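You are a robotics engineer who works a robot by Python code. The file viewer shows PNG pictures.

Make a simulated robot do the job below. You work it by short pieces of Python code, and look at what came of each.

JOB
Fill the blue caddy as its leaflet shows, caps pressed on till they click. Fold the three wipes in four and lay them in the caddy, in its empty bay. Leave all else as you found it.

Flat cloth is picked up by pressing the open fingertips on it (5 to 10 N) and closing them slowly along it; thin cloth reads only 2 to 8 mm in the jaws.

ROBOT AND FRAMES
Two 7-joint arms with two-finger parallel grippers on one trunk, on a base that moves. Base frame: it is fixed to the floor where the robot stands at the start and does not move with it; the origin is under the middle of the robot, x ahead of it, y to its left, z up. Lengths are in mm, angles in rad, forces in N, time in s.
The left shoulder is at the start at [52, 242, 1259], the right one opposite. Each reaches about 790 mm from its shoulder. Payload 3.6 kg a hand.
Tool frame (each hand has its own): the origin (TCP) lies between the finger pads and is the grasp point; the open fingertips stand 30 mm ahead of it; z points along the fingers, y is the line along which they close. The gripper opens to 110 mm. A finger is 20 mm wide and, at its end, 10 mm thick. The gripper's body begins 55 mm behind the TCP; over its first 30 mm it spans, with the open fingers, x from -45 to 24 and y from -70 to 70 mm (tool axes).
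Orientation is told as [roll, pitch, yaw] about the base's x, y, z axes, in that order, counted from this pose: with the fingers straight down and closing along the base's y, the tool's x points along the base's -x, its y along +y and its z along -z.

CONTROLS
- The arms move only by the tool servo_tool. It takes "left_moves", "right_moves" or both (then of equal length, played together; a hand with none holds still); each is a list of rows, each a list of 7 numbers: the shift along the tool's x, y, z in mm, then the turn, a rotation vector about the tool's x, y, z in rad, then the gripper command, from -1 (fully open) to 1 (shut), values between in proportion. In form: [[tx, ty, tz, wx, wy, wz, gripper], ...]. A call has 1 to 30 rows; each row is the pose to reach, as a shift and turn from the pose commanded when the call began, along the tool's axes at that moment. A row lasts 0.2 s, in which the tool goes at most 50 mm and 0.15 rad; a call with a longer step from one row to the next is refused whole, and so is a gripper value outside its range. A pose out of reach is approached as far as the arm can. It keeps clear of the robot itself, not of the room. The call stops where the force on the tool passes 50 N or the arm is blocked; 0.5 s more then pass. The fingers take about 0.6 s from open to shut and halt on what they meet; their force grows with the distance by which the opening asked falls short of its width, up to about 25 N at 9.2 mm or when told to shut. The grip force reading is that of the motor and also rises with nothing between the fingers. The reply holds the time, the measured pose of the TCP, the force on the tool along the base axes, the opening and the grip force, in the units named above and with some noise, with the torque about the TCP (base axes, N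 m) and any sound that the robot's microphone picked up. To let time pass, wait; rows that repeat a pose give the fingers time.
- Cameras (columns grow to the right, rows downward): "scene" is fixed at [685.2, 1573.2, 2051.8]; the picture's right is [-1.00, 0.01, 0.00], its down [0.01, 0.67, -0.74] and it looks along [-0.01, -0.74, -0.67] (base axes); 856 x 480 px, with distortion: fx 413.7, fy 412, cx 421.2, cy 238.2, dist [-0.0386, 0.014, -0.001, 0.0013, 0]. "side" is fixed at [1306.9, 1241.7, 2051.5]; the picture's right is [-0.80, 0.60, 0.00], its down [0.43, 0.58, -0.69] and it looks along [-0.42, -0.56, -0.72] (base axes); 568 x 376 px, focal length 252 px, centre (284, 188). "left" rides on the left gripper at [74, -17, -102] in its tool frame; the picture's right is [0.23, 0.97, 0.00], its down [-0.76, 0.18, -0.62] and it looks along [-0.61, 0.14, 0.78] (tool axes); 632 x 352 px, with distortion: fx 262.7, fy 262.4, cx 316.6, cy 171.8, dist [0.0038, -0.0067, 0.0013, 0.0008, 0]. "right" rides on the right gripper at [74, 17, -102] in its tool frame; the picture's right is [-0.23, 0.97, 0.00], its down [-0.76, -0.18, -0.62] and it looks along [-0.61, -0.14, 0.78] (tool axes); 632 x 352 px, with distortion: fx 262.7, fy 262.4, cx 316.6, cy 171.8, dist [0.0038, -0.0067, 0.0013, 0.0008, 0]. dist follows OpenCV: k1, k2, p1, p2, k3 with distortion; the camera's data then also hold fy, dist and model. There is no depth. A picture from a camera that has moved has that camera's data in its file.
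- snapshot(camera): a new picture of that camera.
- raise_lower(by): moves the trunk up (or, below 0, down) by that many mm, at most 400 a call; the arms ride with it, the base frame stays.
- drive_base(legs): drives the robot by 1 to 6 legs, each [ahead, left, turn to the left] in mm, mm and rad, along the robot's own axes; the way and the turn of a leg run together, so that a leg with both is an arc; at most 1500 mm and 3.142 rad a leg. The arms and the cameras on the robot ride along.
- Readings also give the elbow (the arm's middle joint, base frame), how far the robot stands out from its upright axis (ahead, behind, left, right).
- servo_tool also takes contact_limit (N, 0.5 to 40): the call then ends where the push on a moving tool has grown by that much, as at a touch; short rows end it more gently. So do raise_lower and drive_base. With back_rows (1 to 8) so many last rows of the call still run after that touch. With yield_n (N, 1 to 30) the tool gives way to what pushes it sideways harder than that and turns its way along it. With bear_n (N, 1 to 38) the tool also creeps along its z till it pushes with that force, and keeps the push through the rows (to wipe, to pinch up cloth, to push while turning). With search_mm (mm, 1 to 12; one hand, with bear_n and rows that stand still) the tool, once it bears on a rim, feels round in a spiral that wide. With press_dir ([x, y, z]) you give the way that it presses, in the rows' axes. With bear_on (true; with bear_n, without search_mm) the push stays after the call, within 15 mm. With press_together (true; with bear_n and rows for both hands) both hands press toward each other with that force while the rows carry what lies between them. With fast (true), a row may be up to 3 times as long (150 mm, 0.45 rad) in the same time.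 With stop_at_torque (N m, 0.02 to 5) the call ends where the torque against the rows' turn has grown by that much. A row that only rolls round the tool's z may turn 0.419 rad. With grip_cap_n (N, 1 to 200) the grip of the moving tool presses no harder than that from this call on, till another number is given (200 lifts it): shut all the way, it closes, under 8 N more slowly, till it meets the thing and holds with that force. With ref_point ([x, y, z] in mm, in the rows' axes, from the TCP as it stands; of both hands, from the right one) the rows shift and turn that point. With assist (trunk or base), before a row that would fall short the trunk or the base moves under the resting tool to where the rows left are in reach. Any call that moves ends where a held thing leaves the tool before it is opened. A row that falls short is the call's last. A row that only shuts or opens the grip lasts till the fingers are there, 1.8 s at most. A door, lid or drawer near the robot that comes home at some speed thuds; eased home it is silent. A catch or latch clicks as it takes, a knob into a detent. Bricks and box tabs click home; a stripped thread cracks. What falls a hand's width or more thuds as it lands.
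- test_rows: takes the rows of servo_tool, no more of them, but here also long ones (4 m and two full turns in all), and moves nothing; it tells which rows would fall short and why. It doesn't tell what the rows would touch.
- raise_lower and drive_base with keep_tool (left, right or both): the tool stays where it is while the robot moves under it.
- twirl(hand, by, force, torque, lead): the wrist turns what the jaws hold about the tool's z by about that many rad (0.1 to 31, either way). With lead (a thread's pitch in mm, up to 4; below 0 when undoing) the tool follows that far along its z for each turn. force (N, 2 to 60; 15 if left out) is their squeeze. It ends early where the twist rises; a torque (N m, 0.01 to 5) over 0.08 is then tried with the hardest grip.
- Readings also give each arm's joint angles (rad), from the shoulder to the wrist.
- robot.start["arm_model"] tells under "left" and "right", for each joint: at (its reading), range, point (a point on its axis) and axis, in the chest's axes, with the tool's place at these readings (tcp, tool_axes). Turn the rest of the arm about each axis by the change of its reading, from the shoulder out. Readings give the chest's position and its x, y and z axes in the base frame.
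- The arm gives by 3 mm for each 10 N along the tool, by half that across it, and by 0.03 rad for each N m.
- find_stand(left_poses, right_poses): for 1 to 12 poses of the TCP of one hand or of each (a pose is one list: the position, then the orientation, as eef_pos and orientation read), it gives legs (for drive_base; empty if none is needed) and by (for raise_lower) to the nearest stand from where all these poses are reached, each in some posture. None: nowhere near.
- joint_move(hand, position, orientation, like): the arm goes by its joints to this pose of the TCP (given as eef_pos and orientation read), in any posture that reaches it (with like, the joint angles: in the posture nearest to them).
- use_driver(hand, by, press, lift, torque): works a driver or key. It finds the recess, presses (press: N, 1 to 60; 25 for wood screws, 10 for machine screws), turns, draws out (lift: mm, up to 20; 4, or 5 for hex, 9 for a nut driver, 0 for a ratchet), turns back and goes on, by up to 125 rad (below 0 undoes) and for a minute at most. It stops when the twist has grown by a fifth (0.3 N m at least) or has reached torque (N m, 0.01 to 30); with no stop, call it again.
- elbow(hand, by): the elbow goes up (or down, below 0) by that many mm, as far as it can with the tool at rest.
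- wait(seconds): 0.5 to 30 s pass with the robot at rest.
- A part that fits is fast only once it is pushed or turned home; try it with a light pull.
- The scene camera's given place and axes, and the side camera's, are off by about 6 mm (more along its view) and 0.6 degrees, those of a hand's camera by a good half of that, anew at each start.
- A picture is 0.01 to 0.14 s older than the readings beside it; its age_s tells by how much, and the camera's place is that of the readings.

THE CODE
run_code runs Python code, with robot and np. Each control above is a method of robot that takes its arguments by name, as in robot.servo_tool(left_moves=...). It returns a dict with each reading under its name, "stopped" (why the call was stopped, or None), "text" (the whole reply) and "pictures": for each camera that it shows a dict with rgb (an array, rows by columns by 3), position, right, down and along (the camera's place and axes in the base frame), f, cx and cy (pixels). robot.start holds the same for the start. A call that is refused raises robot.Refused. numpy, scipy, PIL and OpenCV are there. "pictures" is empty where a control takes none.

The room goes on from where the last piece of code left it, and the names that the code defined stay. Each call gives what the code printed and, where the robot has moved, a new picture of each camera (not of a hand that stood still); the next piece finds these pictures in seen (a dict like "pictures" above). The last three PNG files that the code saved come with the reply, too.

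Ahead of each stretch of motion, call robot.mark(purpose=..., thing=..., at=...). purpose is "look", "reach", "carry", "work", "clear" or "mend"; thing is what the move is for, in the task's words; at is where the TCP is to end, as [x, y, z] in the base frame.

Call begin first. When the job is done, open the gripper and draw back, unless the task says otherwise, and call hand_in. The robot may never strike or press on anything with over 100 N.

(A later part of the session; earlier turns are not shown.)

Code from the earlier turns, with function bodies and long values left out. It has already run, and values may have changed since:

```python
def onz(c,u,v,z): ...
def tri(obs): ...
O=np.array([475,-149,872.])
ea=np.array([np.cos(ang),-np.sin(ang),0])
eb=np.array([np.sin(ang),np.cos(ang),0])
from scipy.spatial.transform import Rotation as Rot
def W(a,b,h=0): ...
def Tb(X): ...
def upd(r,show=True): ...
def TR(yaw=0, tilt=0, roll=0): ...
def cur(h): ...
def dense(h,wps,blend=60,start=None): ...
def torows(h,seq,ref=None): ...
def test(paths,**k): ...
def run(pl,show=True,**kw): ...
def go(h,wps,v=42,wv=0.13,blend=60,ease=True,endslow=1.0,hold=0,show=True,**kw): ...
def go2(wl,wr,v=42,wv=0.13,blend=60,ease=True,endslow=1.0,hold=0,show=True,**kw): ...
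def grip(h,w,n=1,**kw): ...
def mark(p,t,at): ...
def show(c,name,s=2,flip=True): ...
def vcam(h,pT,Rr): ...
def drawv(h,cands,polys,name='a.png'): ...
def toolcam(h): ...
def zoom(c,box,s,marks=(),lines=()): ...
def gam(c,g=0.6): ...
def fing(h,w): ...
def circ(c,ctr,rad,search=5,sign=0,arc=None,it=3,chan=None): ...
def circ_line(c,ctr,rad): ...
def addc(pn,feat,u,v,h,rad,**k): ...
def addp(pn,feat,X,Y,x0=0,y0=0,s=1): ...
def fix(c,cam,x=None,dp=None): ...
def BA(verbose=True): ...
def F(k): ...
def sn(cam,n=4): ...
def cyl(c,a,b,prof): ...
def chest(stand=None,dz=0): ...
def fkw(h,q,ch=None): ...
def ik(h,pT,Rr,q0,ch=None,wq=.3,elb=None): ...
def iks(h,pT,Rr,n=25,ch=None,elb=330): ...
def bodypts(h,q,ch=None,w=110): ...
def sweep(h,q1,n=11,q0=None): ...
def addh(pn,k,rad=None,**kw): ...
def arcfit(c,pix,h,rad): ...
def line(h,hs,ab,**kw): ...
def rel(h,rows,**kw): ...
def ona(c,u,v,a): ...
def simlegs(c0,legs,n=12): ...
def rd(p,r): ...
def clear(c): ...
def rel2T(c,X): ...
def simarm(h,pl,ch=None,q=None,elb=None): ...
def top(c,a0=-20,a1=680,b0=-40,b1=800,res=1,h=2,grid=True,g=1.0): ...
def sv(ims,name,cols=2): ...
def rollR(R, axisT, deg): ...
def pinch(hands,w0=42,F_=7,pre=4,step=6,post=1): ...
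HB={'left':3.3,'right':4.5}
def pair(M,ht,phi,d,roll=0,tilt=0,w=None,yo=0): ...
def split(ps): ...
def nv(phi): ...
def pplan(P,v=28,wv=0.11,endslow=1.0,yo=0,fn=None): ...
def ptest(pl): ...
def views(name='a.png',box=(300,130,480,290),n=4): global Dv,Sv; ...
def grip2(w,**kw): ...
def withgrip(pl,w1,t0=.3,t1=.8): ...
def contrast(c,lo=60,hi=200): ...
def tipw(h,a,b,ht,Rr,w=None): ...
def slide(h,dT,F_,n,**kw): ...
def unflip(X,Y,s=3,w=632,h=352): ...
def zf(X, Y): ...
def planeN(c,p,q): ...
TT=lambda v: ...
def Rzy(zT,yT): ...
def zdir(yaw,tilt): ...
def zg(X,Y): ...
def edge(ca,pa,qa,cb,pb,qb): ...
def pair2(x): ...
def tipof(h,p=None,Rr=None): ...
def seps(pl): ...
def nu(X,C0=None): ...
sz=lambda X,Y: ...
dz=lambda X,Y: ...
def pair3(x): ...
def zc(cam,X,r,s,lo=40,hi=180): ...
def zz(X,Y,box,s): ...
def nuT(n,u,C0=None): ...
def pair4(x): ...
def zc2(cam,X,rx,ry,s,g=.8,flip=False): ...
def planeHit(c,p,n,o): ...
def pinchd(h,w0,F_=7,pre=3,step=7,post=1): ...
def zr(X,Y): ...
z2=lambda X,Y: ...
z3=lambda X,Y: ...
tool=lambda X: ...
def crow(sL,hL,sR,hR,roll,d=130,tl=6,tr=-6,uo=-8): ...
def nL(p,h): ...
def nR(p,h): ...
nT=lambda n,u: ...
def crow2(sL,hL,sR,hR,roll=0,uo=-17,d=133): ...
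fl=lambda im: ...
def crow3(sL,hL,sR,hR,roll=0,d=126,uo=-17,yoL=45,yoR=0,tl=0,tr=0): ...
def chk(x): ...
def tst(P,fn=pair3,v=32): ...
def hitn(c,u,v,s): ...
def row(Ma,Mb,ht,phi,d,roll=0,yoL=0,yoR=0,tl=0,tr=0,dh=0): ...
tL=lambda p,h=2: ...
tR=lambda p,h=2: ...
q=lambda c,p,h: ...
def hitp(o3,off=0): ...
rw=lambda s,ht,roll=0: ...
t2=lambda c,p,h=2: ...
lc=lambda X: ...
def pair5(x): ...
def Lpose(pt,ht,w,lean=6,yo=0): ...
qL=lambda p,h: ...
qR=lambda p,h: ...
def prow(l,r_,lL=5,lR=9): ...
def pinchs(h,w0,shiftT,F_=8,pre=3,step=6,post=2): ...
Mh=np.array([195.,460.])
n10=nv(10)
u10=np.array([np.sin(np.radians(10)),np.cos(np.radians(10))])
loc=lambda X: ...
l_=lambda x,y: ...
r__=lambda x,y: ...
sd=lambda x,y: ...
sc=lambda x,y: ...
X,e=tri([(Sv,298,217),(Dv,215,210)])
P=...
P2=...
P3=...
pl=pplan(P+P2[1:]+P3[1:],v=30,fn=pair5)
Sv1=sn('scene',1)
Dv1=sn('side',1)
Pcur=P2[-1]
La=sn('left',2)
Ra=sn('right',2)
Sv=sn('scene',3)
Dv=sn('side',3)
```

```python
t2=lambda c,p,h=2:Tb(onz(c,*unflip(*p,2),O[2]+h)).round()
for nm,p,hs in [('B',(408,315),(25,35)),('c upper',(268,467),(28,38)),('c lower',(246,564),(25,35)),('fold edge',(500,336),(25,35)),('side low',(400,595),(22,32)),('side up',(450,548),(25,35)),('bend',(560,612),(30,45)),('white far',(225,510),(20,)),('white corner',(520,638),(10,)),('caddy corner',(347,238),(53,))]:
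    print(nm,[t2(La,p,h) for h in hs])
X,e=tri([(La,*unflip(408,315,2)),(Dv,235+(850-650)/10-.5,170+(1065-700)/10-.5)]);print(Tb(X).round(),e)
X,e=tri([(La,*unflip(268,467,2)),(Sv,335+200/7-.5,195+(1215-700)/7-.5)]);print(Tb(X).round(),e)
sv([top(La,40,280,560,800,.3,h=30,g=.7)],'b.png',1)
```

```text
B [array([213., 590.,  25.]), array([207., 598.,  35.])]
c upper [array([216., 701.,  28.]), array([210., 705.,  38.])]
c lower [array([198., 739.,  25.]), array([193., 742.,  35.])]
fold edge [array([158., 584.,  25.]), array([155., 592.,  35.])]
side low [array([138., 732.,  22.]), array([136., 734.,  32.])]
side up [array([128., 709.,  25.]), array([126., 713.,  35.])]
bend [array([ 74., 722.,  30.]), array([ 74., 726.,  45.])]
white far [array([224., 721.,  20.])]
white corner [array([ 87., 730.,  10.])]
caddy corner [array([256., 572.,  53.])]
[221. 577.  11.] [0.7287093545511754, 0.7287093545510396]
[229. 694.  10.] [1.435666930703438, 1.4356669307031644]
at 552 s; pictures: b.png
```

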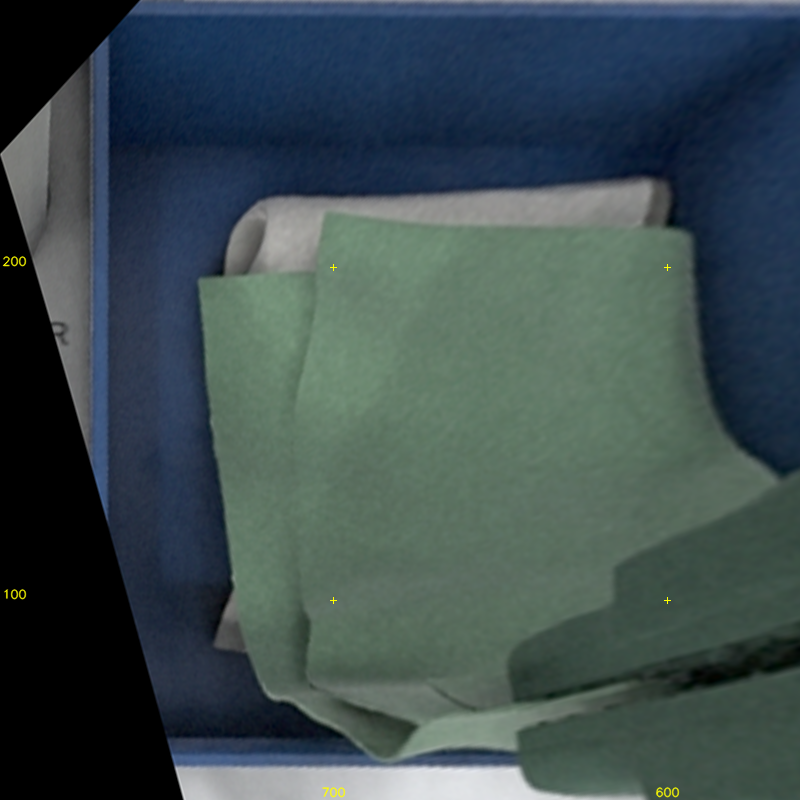

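```python
def pair6(x):
    out=[]
    for h,s,t,yaw,ln,rl in(('left',1,x[0:3],x[6],x[8],x[10]),('right',-1,x[3:6],x[7],x[9],x[11])):
        Rr=rollR(rollR(TR(yaw,0),(1,0,0),-s*ln),(0,1,0),-rl)
        z=Rr[:,2];zT=np.array([z@ea,z@eb,z[2]])
        out.append((tuple(np.array([t[0],t[1],t[2]+HB[h]])-30*zT),Rr,None))
    return out
Q0=[72,705,132,72,601,164,-90,175,6,12,-10,-10]
x=pair6(Q0);print([(np.round(np.array(k[0])-Tb(cur(h)[0]),1),round(np.degrees(Rot.from_matrix(k[1].T@cur(h)[1]).magnitude()),1)) for k,h in zip(x,('left','right'))])
Q1=[Q0,[90,708,132,112,610,156,-90,172,8,13,-5,-8],[122,716,122,168,634,112,-90,166,12,17,6,-6],[152,722,102,203,655,52,-90,160,15,20,15,-5]]
Q2=[Q1[-1],[152,722,102,203,655,18,-90,160,15,20,15,-5],[152,722,102,195,682,18,-90,160,15,20,15,-5]]
Q3=[Q2[-1],[152,722,102,197,676,52,-90,160,15,20,15,-5],[156,714,78,201,630,58,-90,170,10,16,10,0],[163,707,44,202,605,44,-90,178,5,12,6,5]]
for Q in (Q1,Q1+Q2[1:],Q1+Q2[1:]+Q3[1:]):
    pl=pplan(Q,v=20,fn=pair6);ptest(pl)
print(seps(pl))
```

```text
[(array([ 1.2,  0.9, -1. ]), np.float64(0.3)), (array([ 0.7, -0.5, -0.8]), np.float64(0.2))]
12 rows: every row is in reach
15 rows: every row is in reach
21 rows: every row is in reach
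[108. 106. 103. 100.  97.  96.  94.  93.  92.  94. 101. 113. 112. 101.
  88.  82.  88.  96. 103. 107. 109.]
at 552 s; pictures: scene, side
```

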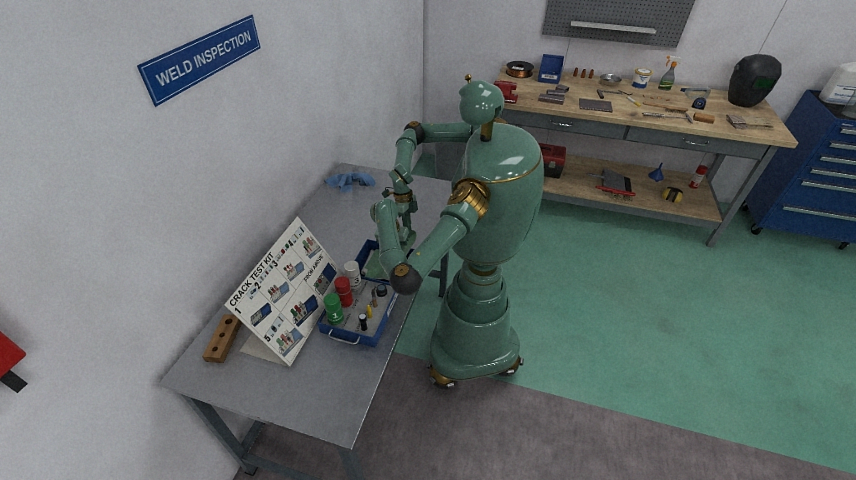

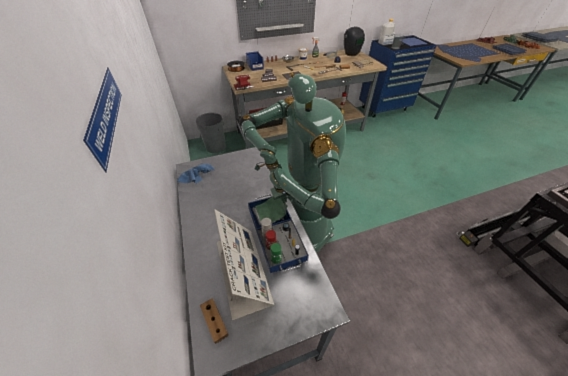

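```python
Q1=[Q0,[90,708,130,112,610,156,-90,172,8,13,-5,-8],[125,715,116,168,632,112,-90,166,12,17,6,-6],[156,720,88,203,655,50,-90,160,15,20,15,-5]]
Q2=[Q1[-1],[156,720,88,203,655,18,-90,160,15,20,15,-5],[156,720,88,195,682,18,-90,160,15,20,15,-5]]
if ptest(pplan(Q1+Q2[1:],v=20,fn=pair6)):
    mark('work','green wipe',(205,645,78))
    r=run(pplan(Q1,v=20,fn=pair6));Qc=Q1[-1]
    La=sn('left',2);Ra=sn('right',2)
    sv([fl(zoom(gam(La,.7),(100,0,560,230),3)),fl(zoom(gam(Ra,.7),(100,0,560,230),3))],'b.png',1)
```

```text
15 rows: every row is in reach
t=554.6 stopped=None
 left: T[149.7 727.1 118.7] o[ 0.265 -0.25  -1.643] F[ 1.5  0.3 -0.7] w=2.7 g=24.6 el[-95. 984. 332.] q[ 0.53  1.32 -0.79  2.31  1.52 -1.33 -0.32]
 right: T[206.  644.5  82.2] o[-0.3   -0.195  2.806] F[-0.8  0.5  1.8] w=1.9 g=24.7 el[116. 315. 311.] q[ 1.32 -0.27 -1.63  1.    1.83 -1.32 -1.17]
  | left joints allow a turn about the tool's z of: [2.618, -3.316]
  | right joints allow a turn about the tool's z of: [4.363, -1.745]
at 555 s; pictures: scene, right, left, side, b.png
```

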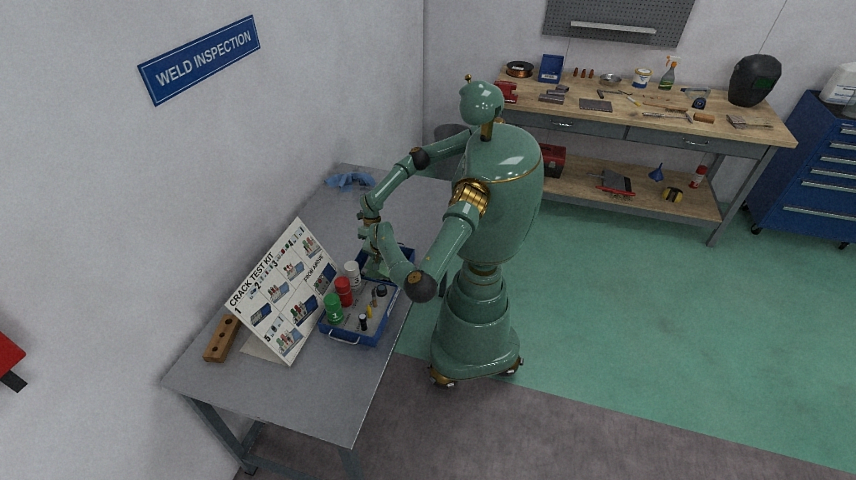

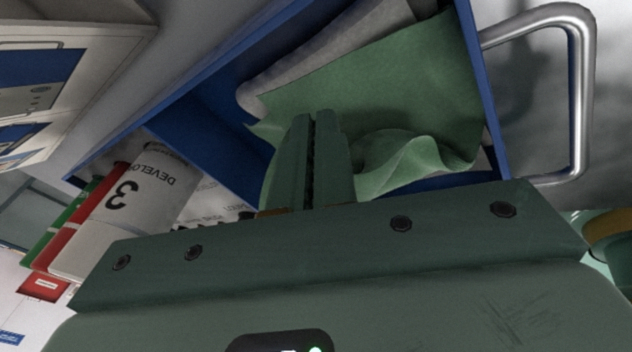

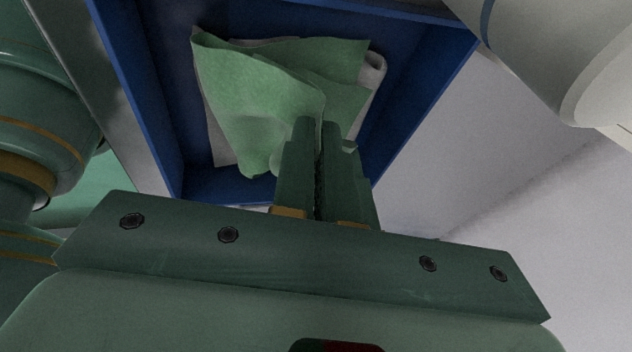

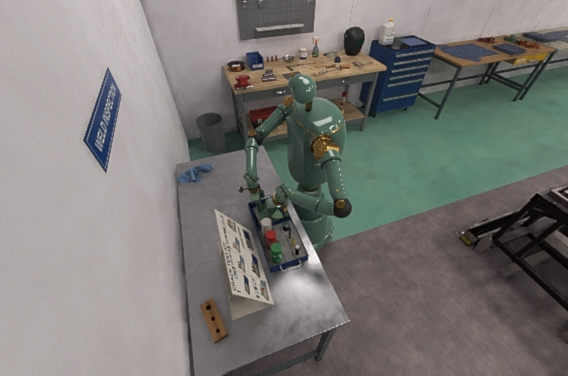

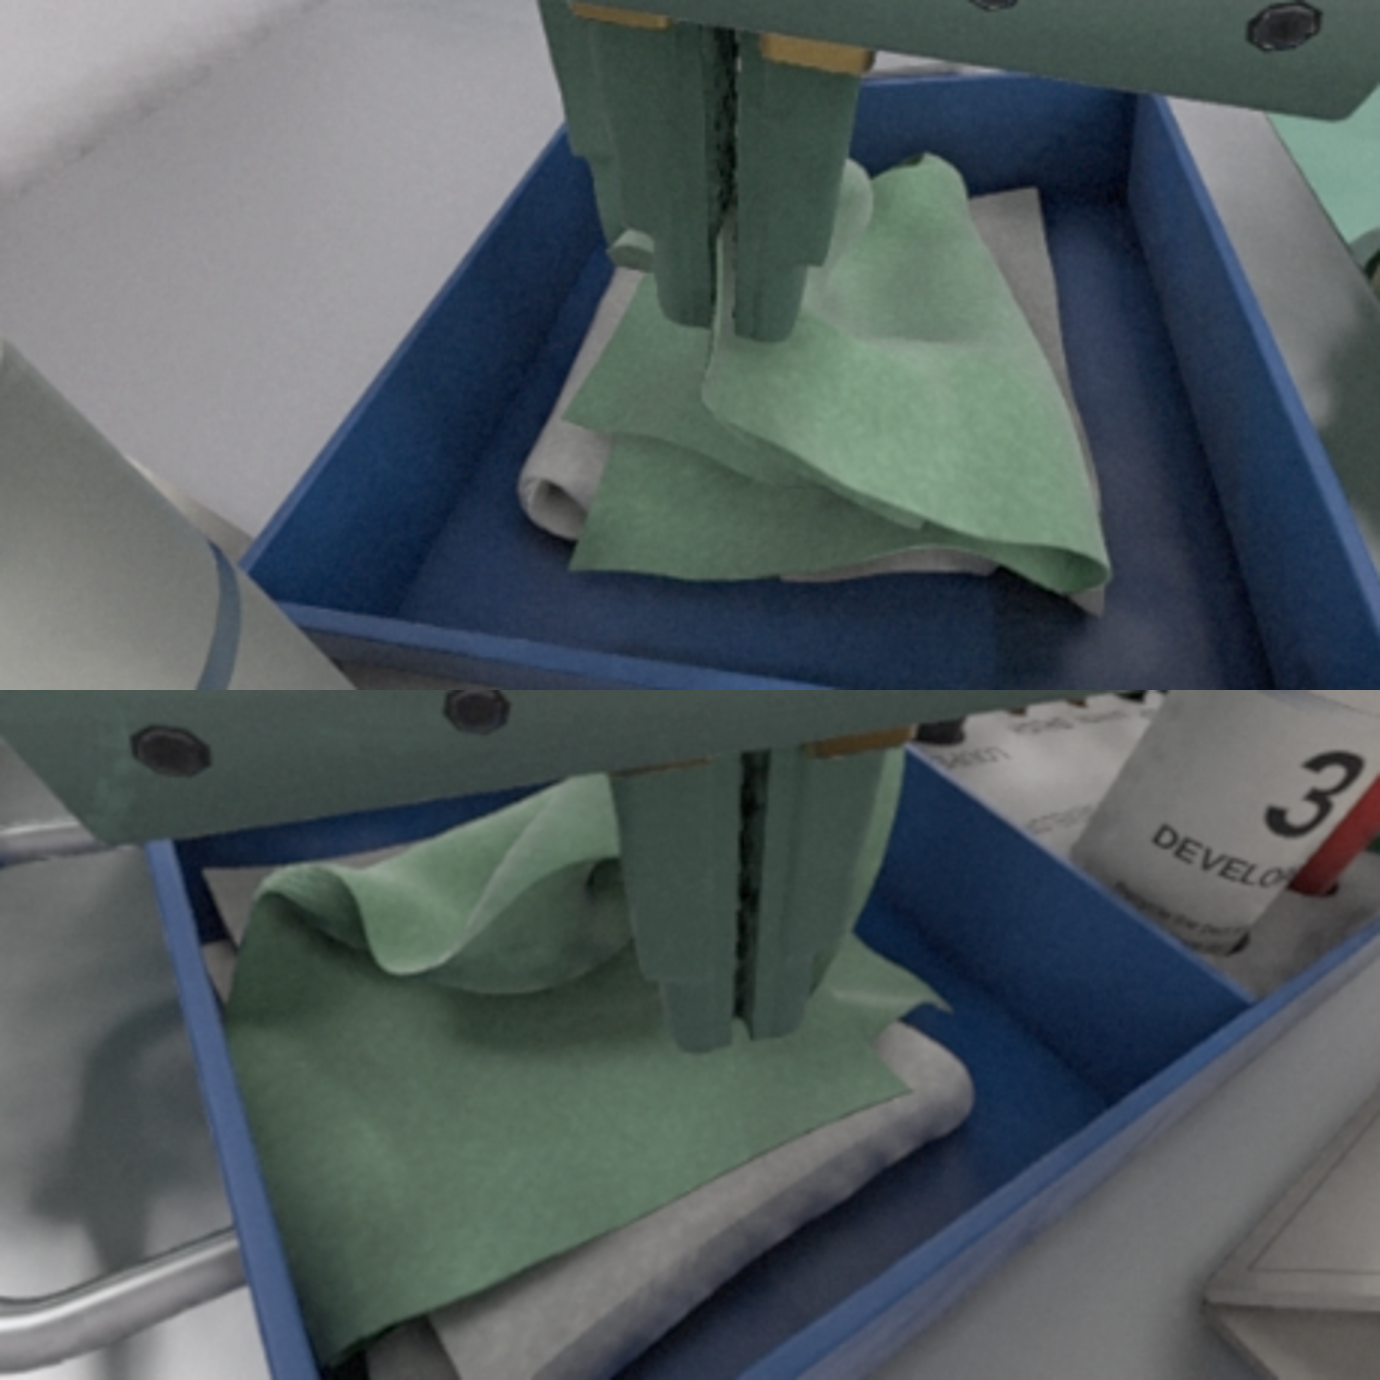

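```python
Qa=[Qc,[156,719,60,203,655,28,-90,160,15,20,15,-5]]
Qt=Qa+[[156,719,60,203,655,15,-90,160,15,20,15,-5],[156,719,60,196,682,15,-90,160,15,20,15,-5]]
pl=pplan(Qt,v=12,fn=pair6);print(seps(pl))
if ptest(pl):
    mark('work','green wipe',(198,672,45))
    r=run(pplan(Qa,v=14,fn=pair6));Qc=Qa[-1]
    La=sn('left',1);Ra=sn('right',1)
    sv([fl(zoom(gam(La,.7),(100,0,560,230),3)),fl(zoom(gam(Ra,.7),(100,0,560,230),3))],'b.png',1)
```

```text
[88. 86. 84. 88. 88. 79. 73. 71.]
8 rows: every row is in reach
t=556.1 stopped=None
 left: T[147.6 727.3  92.3] o[ 0.267 -0.256 -1.643] F[ 1.1  0.5 -0.3] w=2.7 g=25.5 el[-98. 981. 321.] q[ 0.48  1.29 -0.81  2.27  1.43 -1.26 -0.36]
 right: T[205.3 644.2  61.2] o[-0.307 -0.201  2.807] F[-0.5  0.   1.6] w=1.9 g=25.5 el[110. 317. 299.] q[ 1.27 -0.28 -1.63  0.95  1.8  -1.28 -1.22]
  | left joints allow a turn about the tool's z of: [2.618, -3.316]
  | right joints allow a turn about the tool's z of: [4.363, -1.745]
at 556 s; pictures: scene, right, left, side, b.png
```

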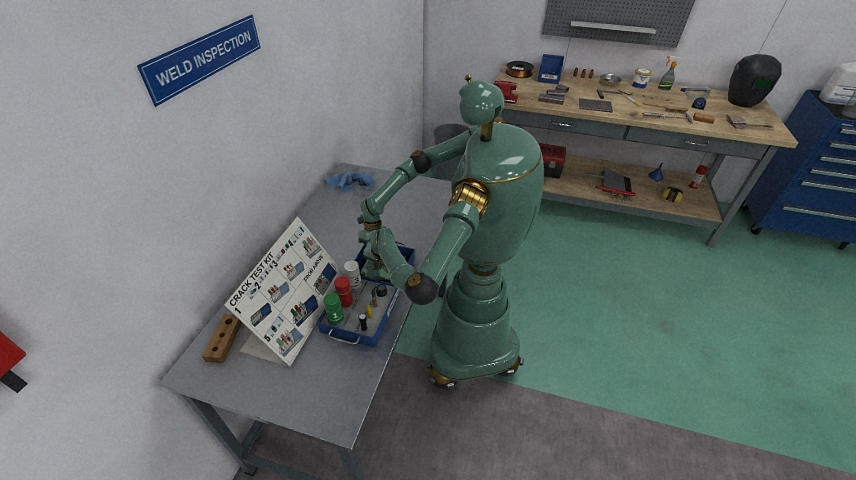

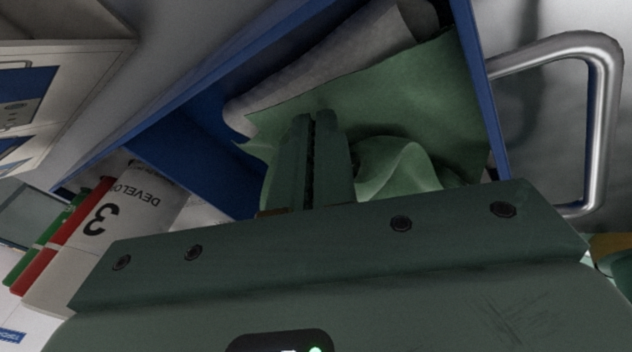

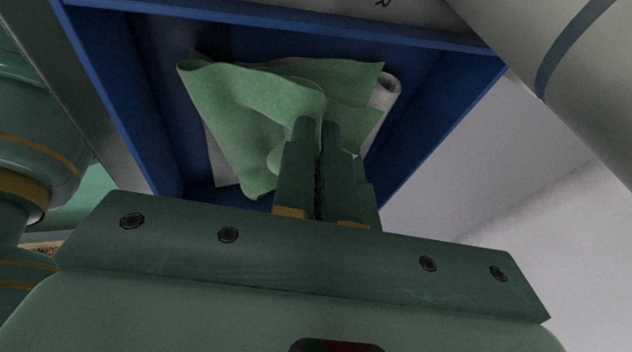

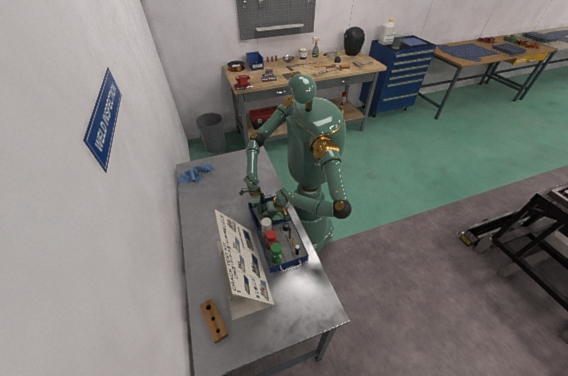

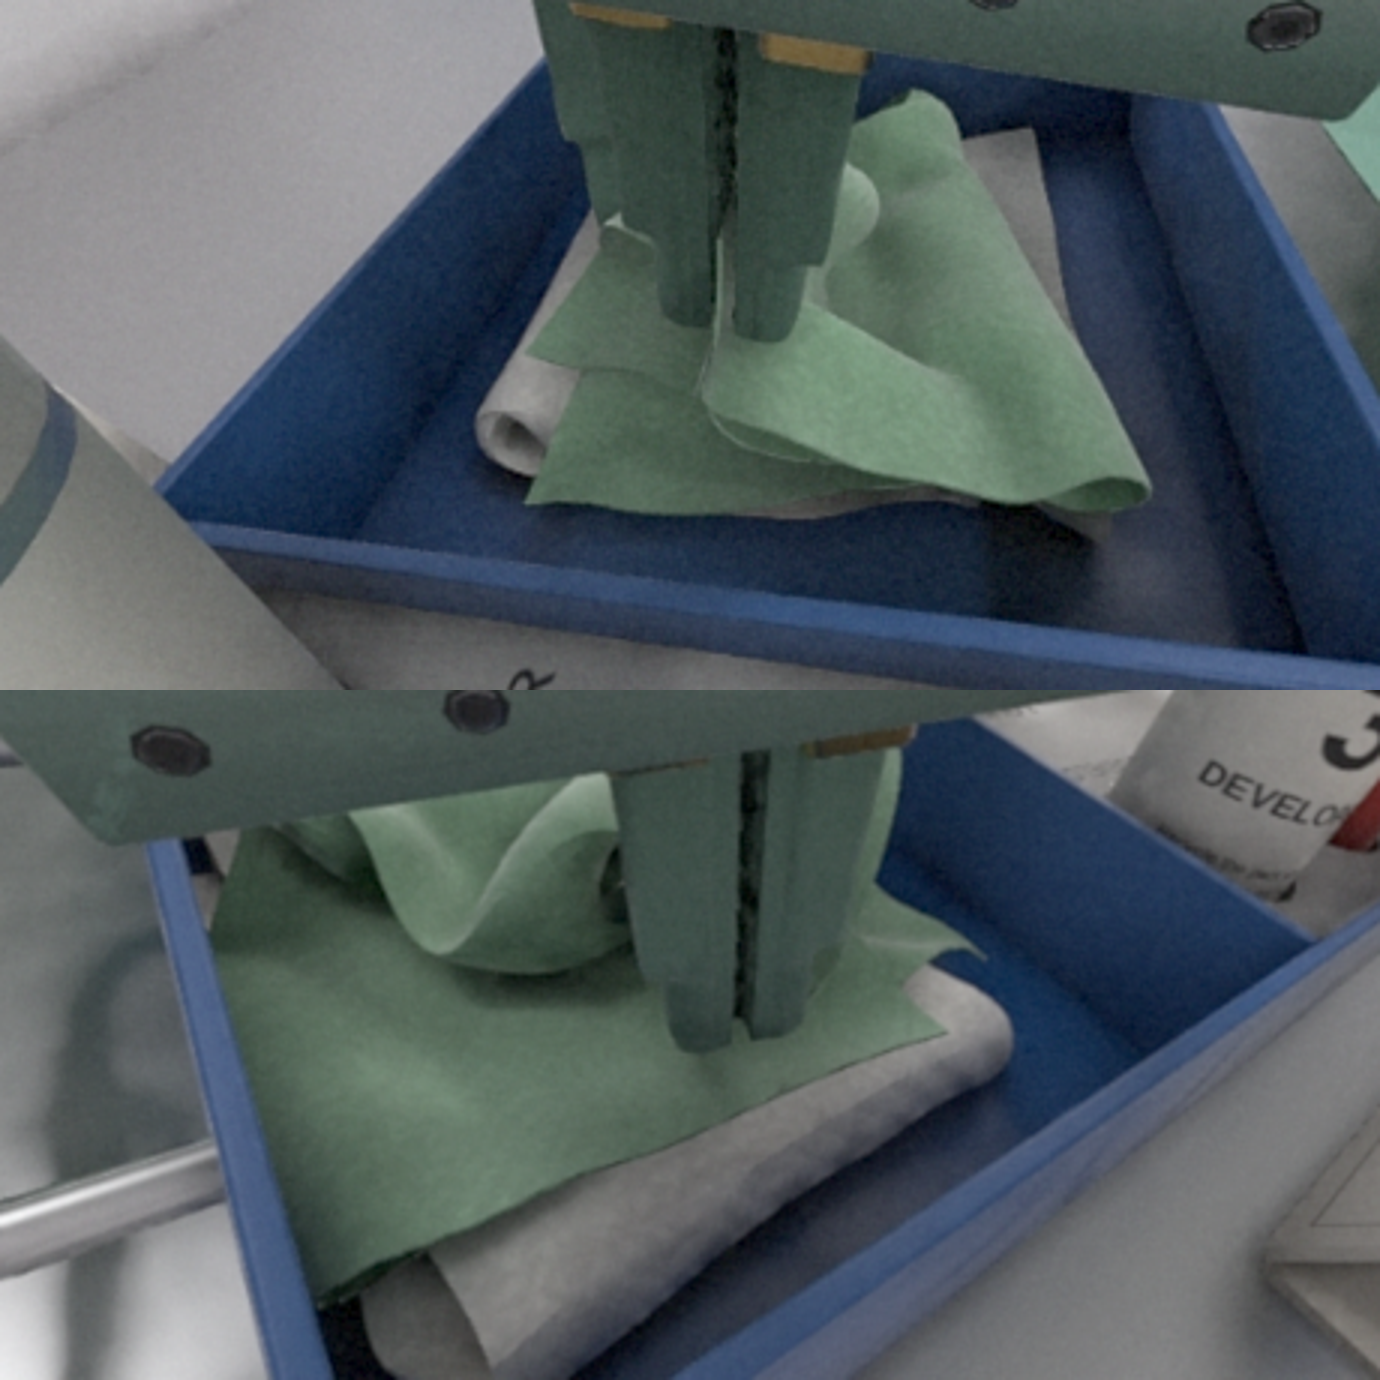

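```python
bb=(100,0,560,230)
for nm,a_,b_ in[('c4',(527,355),(945,1033-690)),('c3',(524,503),(988,960-690))]:
    X,e=tri([(La,*zz(*a_,bb,3)),(Ra,*zz(*b_,bb,3))]);print(nm,Tb(X).round(),np.round(e,1))
r=go('right',[tipw('right',198,657,22,cur('right')[1])],v=8,show=False)
Rr=cur('right')[1];dn=[float(x) for x in Rr.T@np.array([0,0,-1.])];sh=Rr.T@(ea*-7+eb*26)
rows=[[0,0,0,0,0,0,1]]*3+[[*[float(x) for x in sh*k/5],0,0,0,1] for k in range(1,6)]
r=upd(robot.servo_tool(right_moves=rows,bear_n=3.5,press_dir=dn))
print(tipof('right'))
La=sn('left',1);Ra=sn('right',1)
sv([fl(zoom(gam(La,.7),bb,3)),fl(zoom(gam(Ra,.7),bb,3))],'b.png',1)
```

```text
c4 [222. 701.  24.] [0.6 0.6]
c3 [207. 739.  18.] [0.9 0.9]
t=559.1 stopped=None
 left: T[148.  727.7  91.5] o[ 0.267 -0.256 -1.643] F[ 0.7  0.8 -0.4] w=2.7 g=24.4 el[-98. 981. 321.] q[ 0.48  1.29 -0.81  2.26  1.43 -1.26 -0.36]
 right: T[192.8 673.   51.3] o[-0.307 -0.201  2.809] F[-0.3 -0.1  1.3] w=1.9 g=25.0 el[ 91. 350. 294.] q[ 1.23 -0.39 -1.63  0.8   1.77 -1.26 -1.26]
  | right joints allow a turn about the tool's z of: [4.189, -1.745]
[190.33193311 683.4186586   18.77840438]
at 559 s; pictures: scene, right, side, b.png
```

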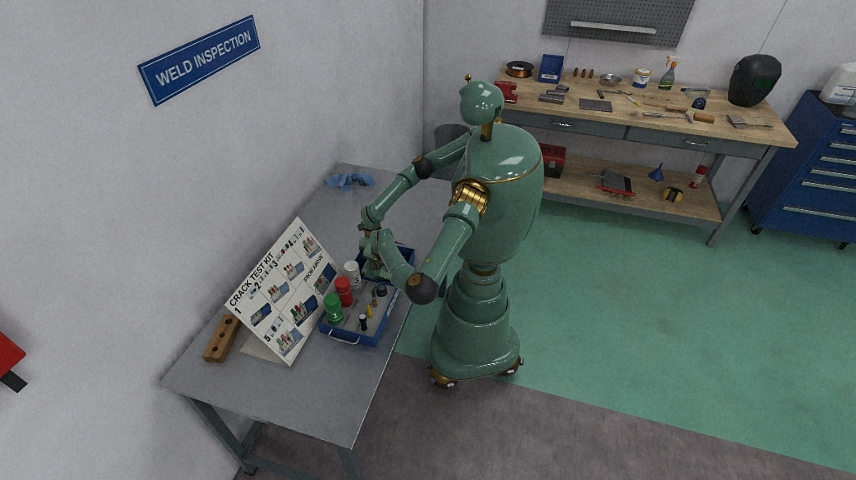

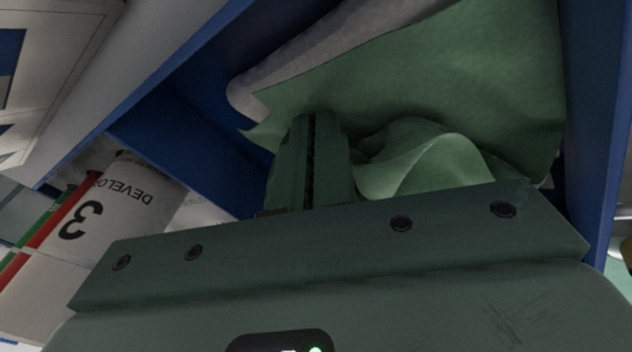

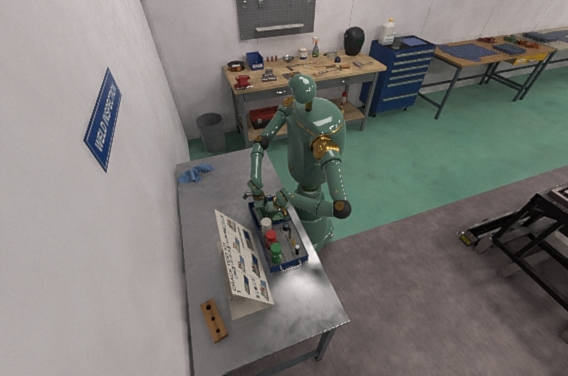

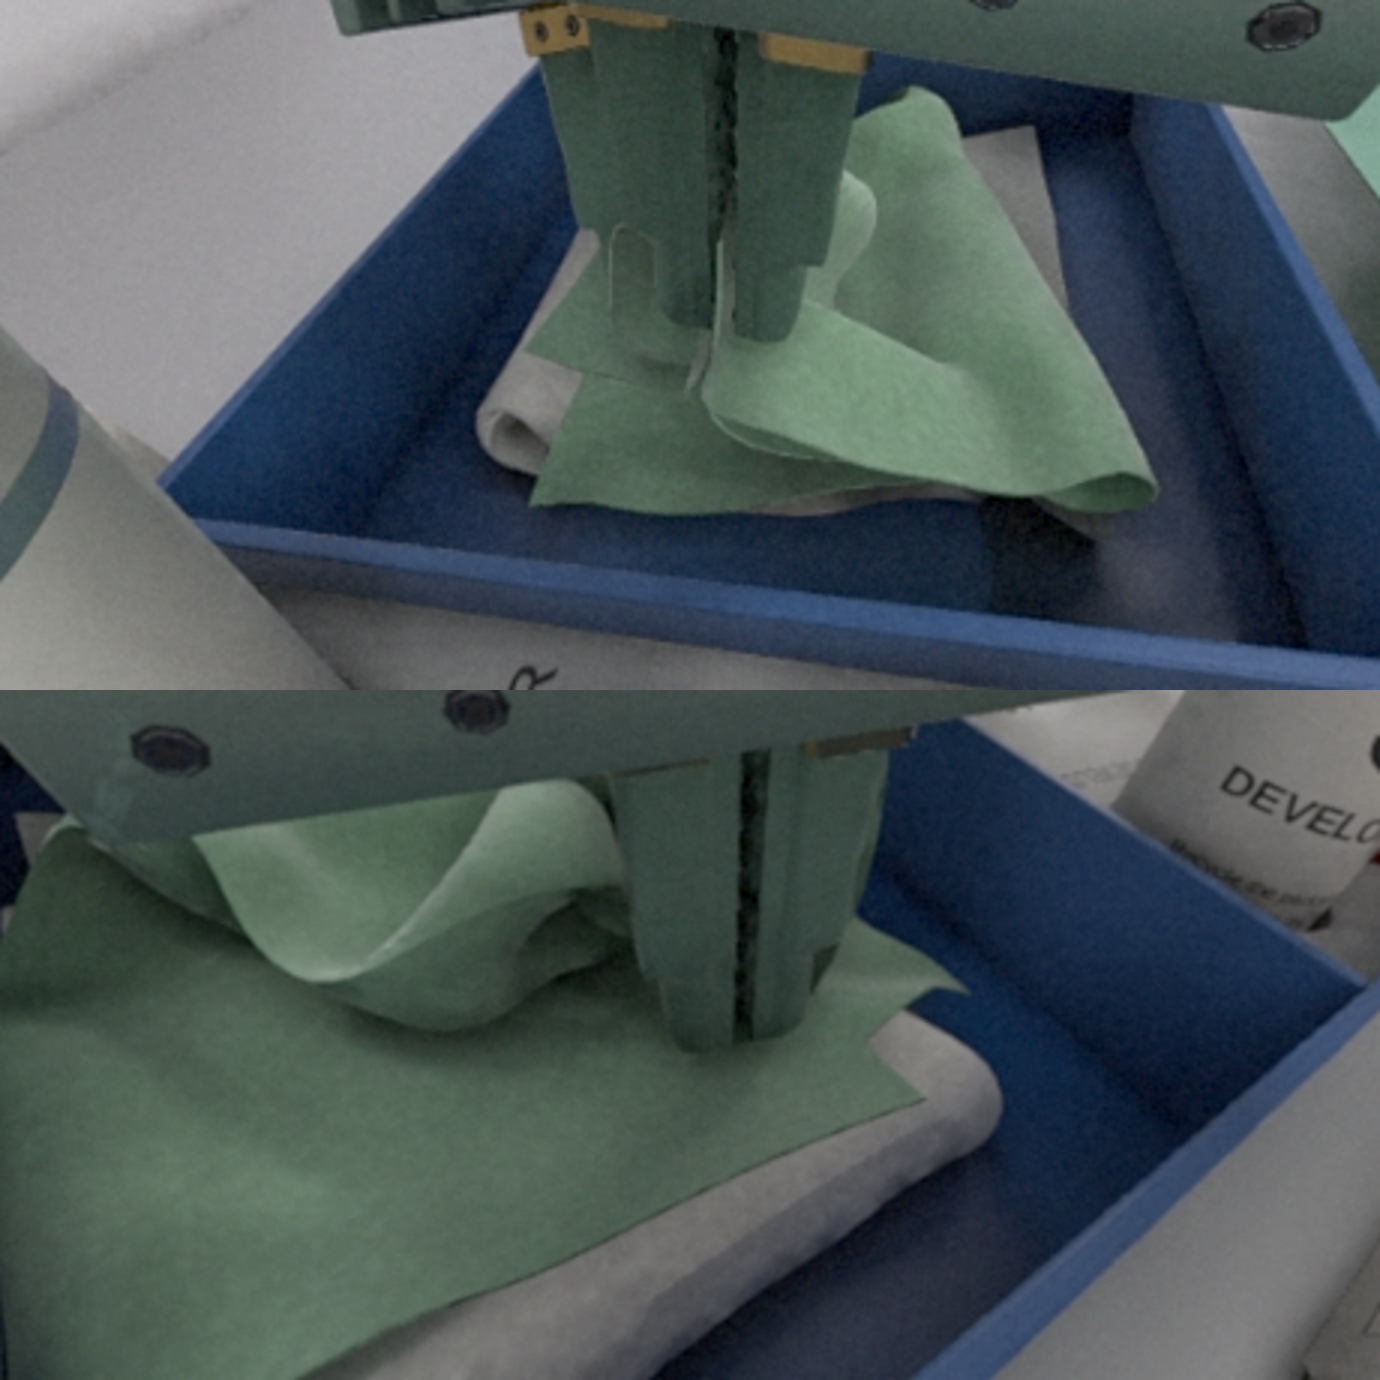

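```python
Rr=cur('right')[1]
r=go('right',[tipw('right',195,661,19,Rr)],v=12,show=False)
pl={'right':[(W(*tipw('right',195,661,h_,Rr)[0]),Rr,1.) for h_ in np.arange(17,3,-1.5)]}
r=run(pl,contact_limit=2.0);print(tipof('right'))
La=sn('left',1);Ra=sn('right',1)
sv([fl(zoom(gam(La,.7),bb,3)),fl(zoom(gam(Ra,.7),bb,3))],'b.png',1)
```

```text
t=562.0 stopped=stopped in row 7 (right hand): the force on the tool changed by as much as was asked; the commanded pose now lies on the row's line, as far along as the tool got
 left: T[148.1 727.5  91.3] o[ 0.267 -0.256 -1.643] F[ 1.   0.4 -0.9] w=2.7 g=25.1 el[-98. 981. 321.] q[ 0.48  1.29 -0.81  2.26  1.43 -1.26 -0.36]
 right: T[196.9 651.1  44.7] o[-0.307 -0.201  2.809] F[-0.5 -0.1  2.6] w=1.9 g=25.5 el[101. 326. 288.] q[ 1.22 -0.31 -1.63  0.91  1.75 -1.26 -1.24]
  | right joints allow a turn about the tool's z of: [4.363, -1.745]
  | stopped in row 7 (right hand): the force on the tool changed by as much as was asked; the commanded pose now lies on the row's line, as far along as the tool got
[194.50650391 661.57299636  12.17840438]
at 562 s; pictures: scene, right, side, b.png
```

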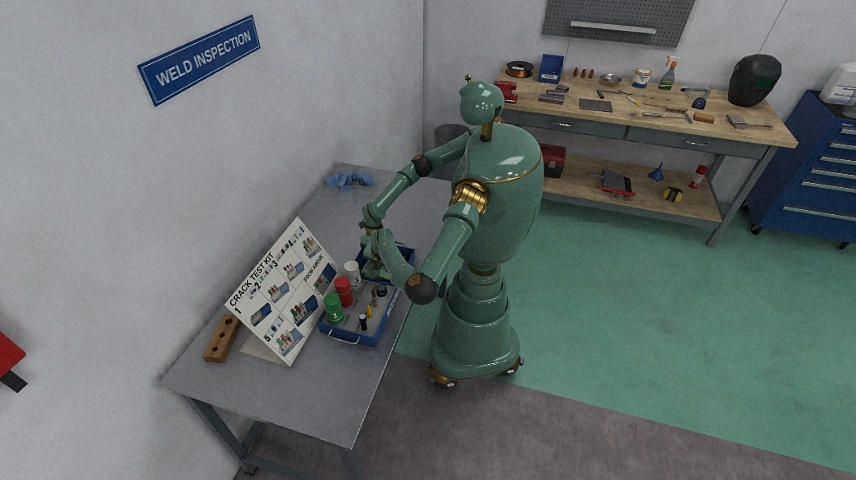

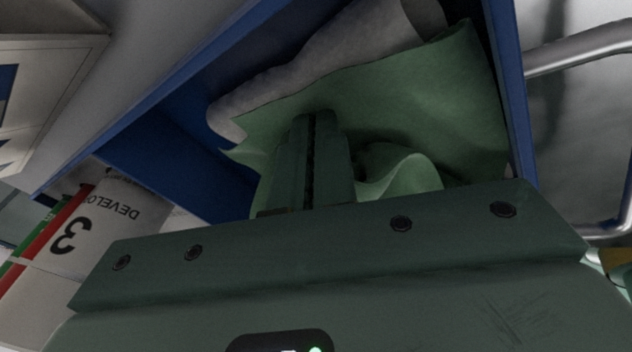

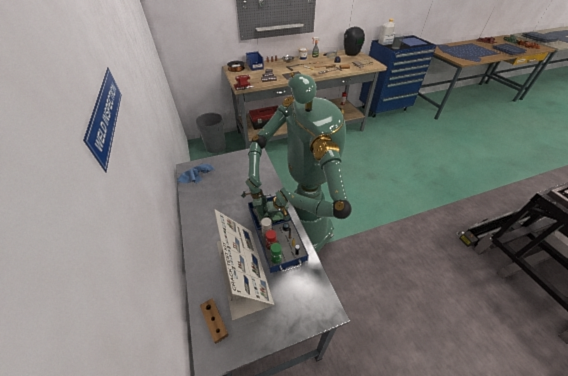

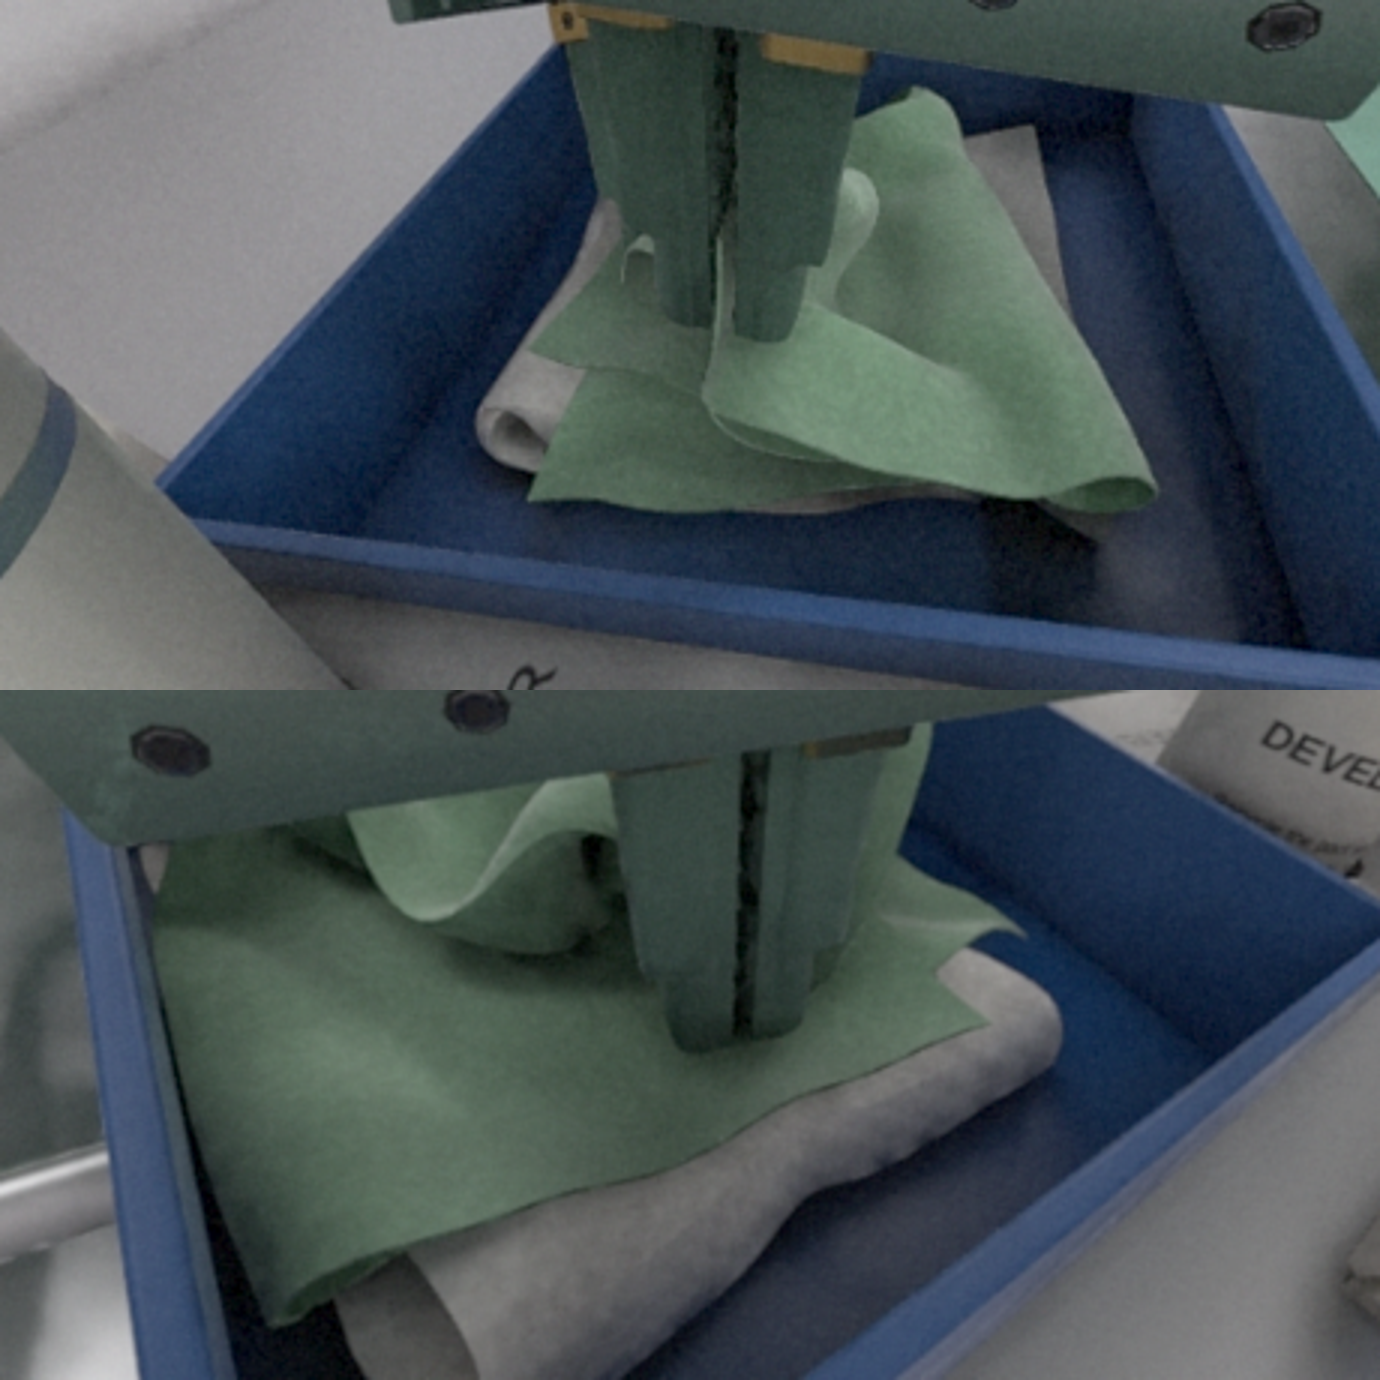

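```python
r=go('right',[tipw('right',191.5,676,12,Rr)],v=6);print(tipof('right'))
La=sn('left',1);Ra=sn('right',1)
sv([fl(zoom(gam(La,.7),bb,3)),fl(zoom(gam(Ra,.7),bb,3))],'b.png',1)
```

```text
t=563.1 stopped=None
 left: T[148.1 727.5  91.5] o[ 0.267 -0.256 -1.643] F[ 0.7  0.6 -0.7] w=2.7 g=25.8 el[-98. 981. 321.] q[ 0.48  1.29 -0.81  2.26  1.43 -1.26 -0.36]
 right: T[194.2 664.6  44.3] o[-0.306 -0.201  2.809] F[-0.3 -0.5  2.7] w=1.9 g=24.2 el[ 93. 342. 289.] q[ 1.22 -0.37 -1.63  0.83  1.75 -1.26 -1.26]
  | right joints allow a turn about the tool's z of: [4.363, -1.745]
[191.76459397 675.04441033  11.76953491]
at 563 s; pictures: scene, right, side, b.png
```

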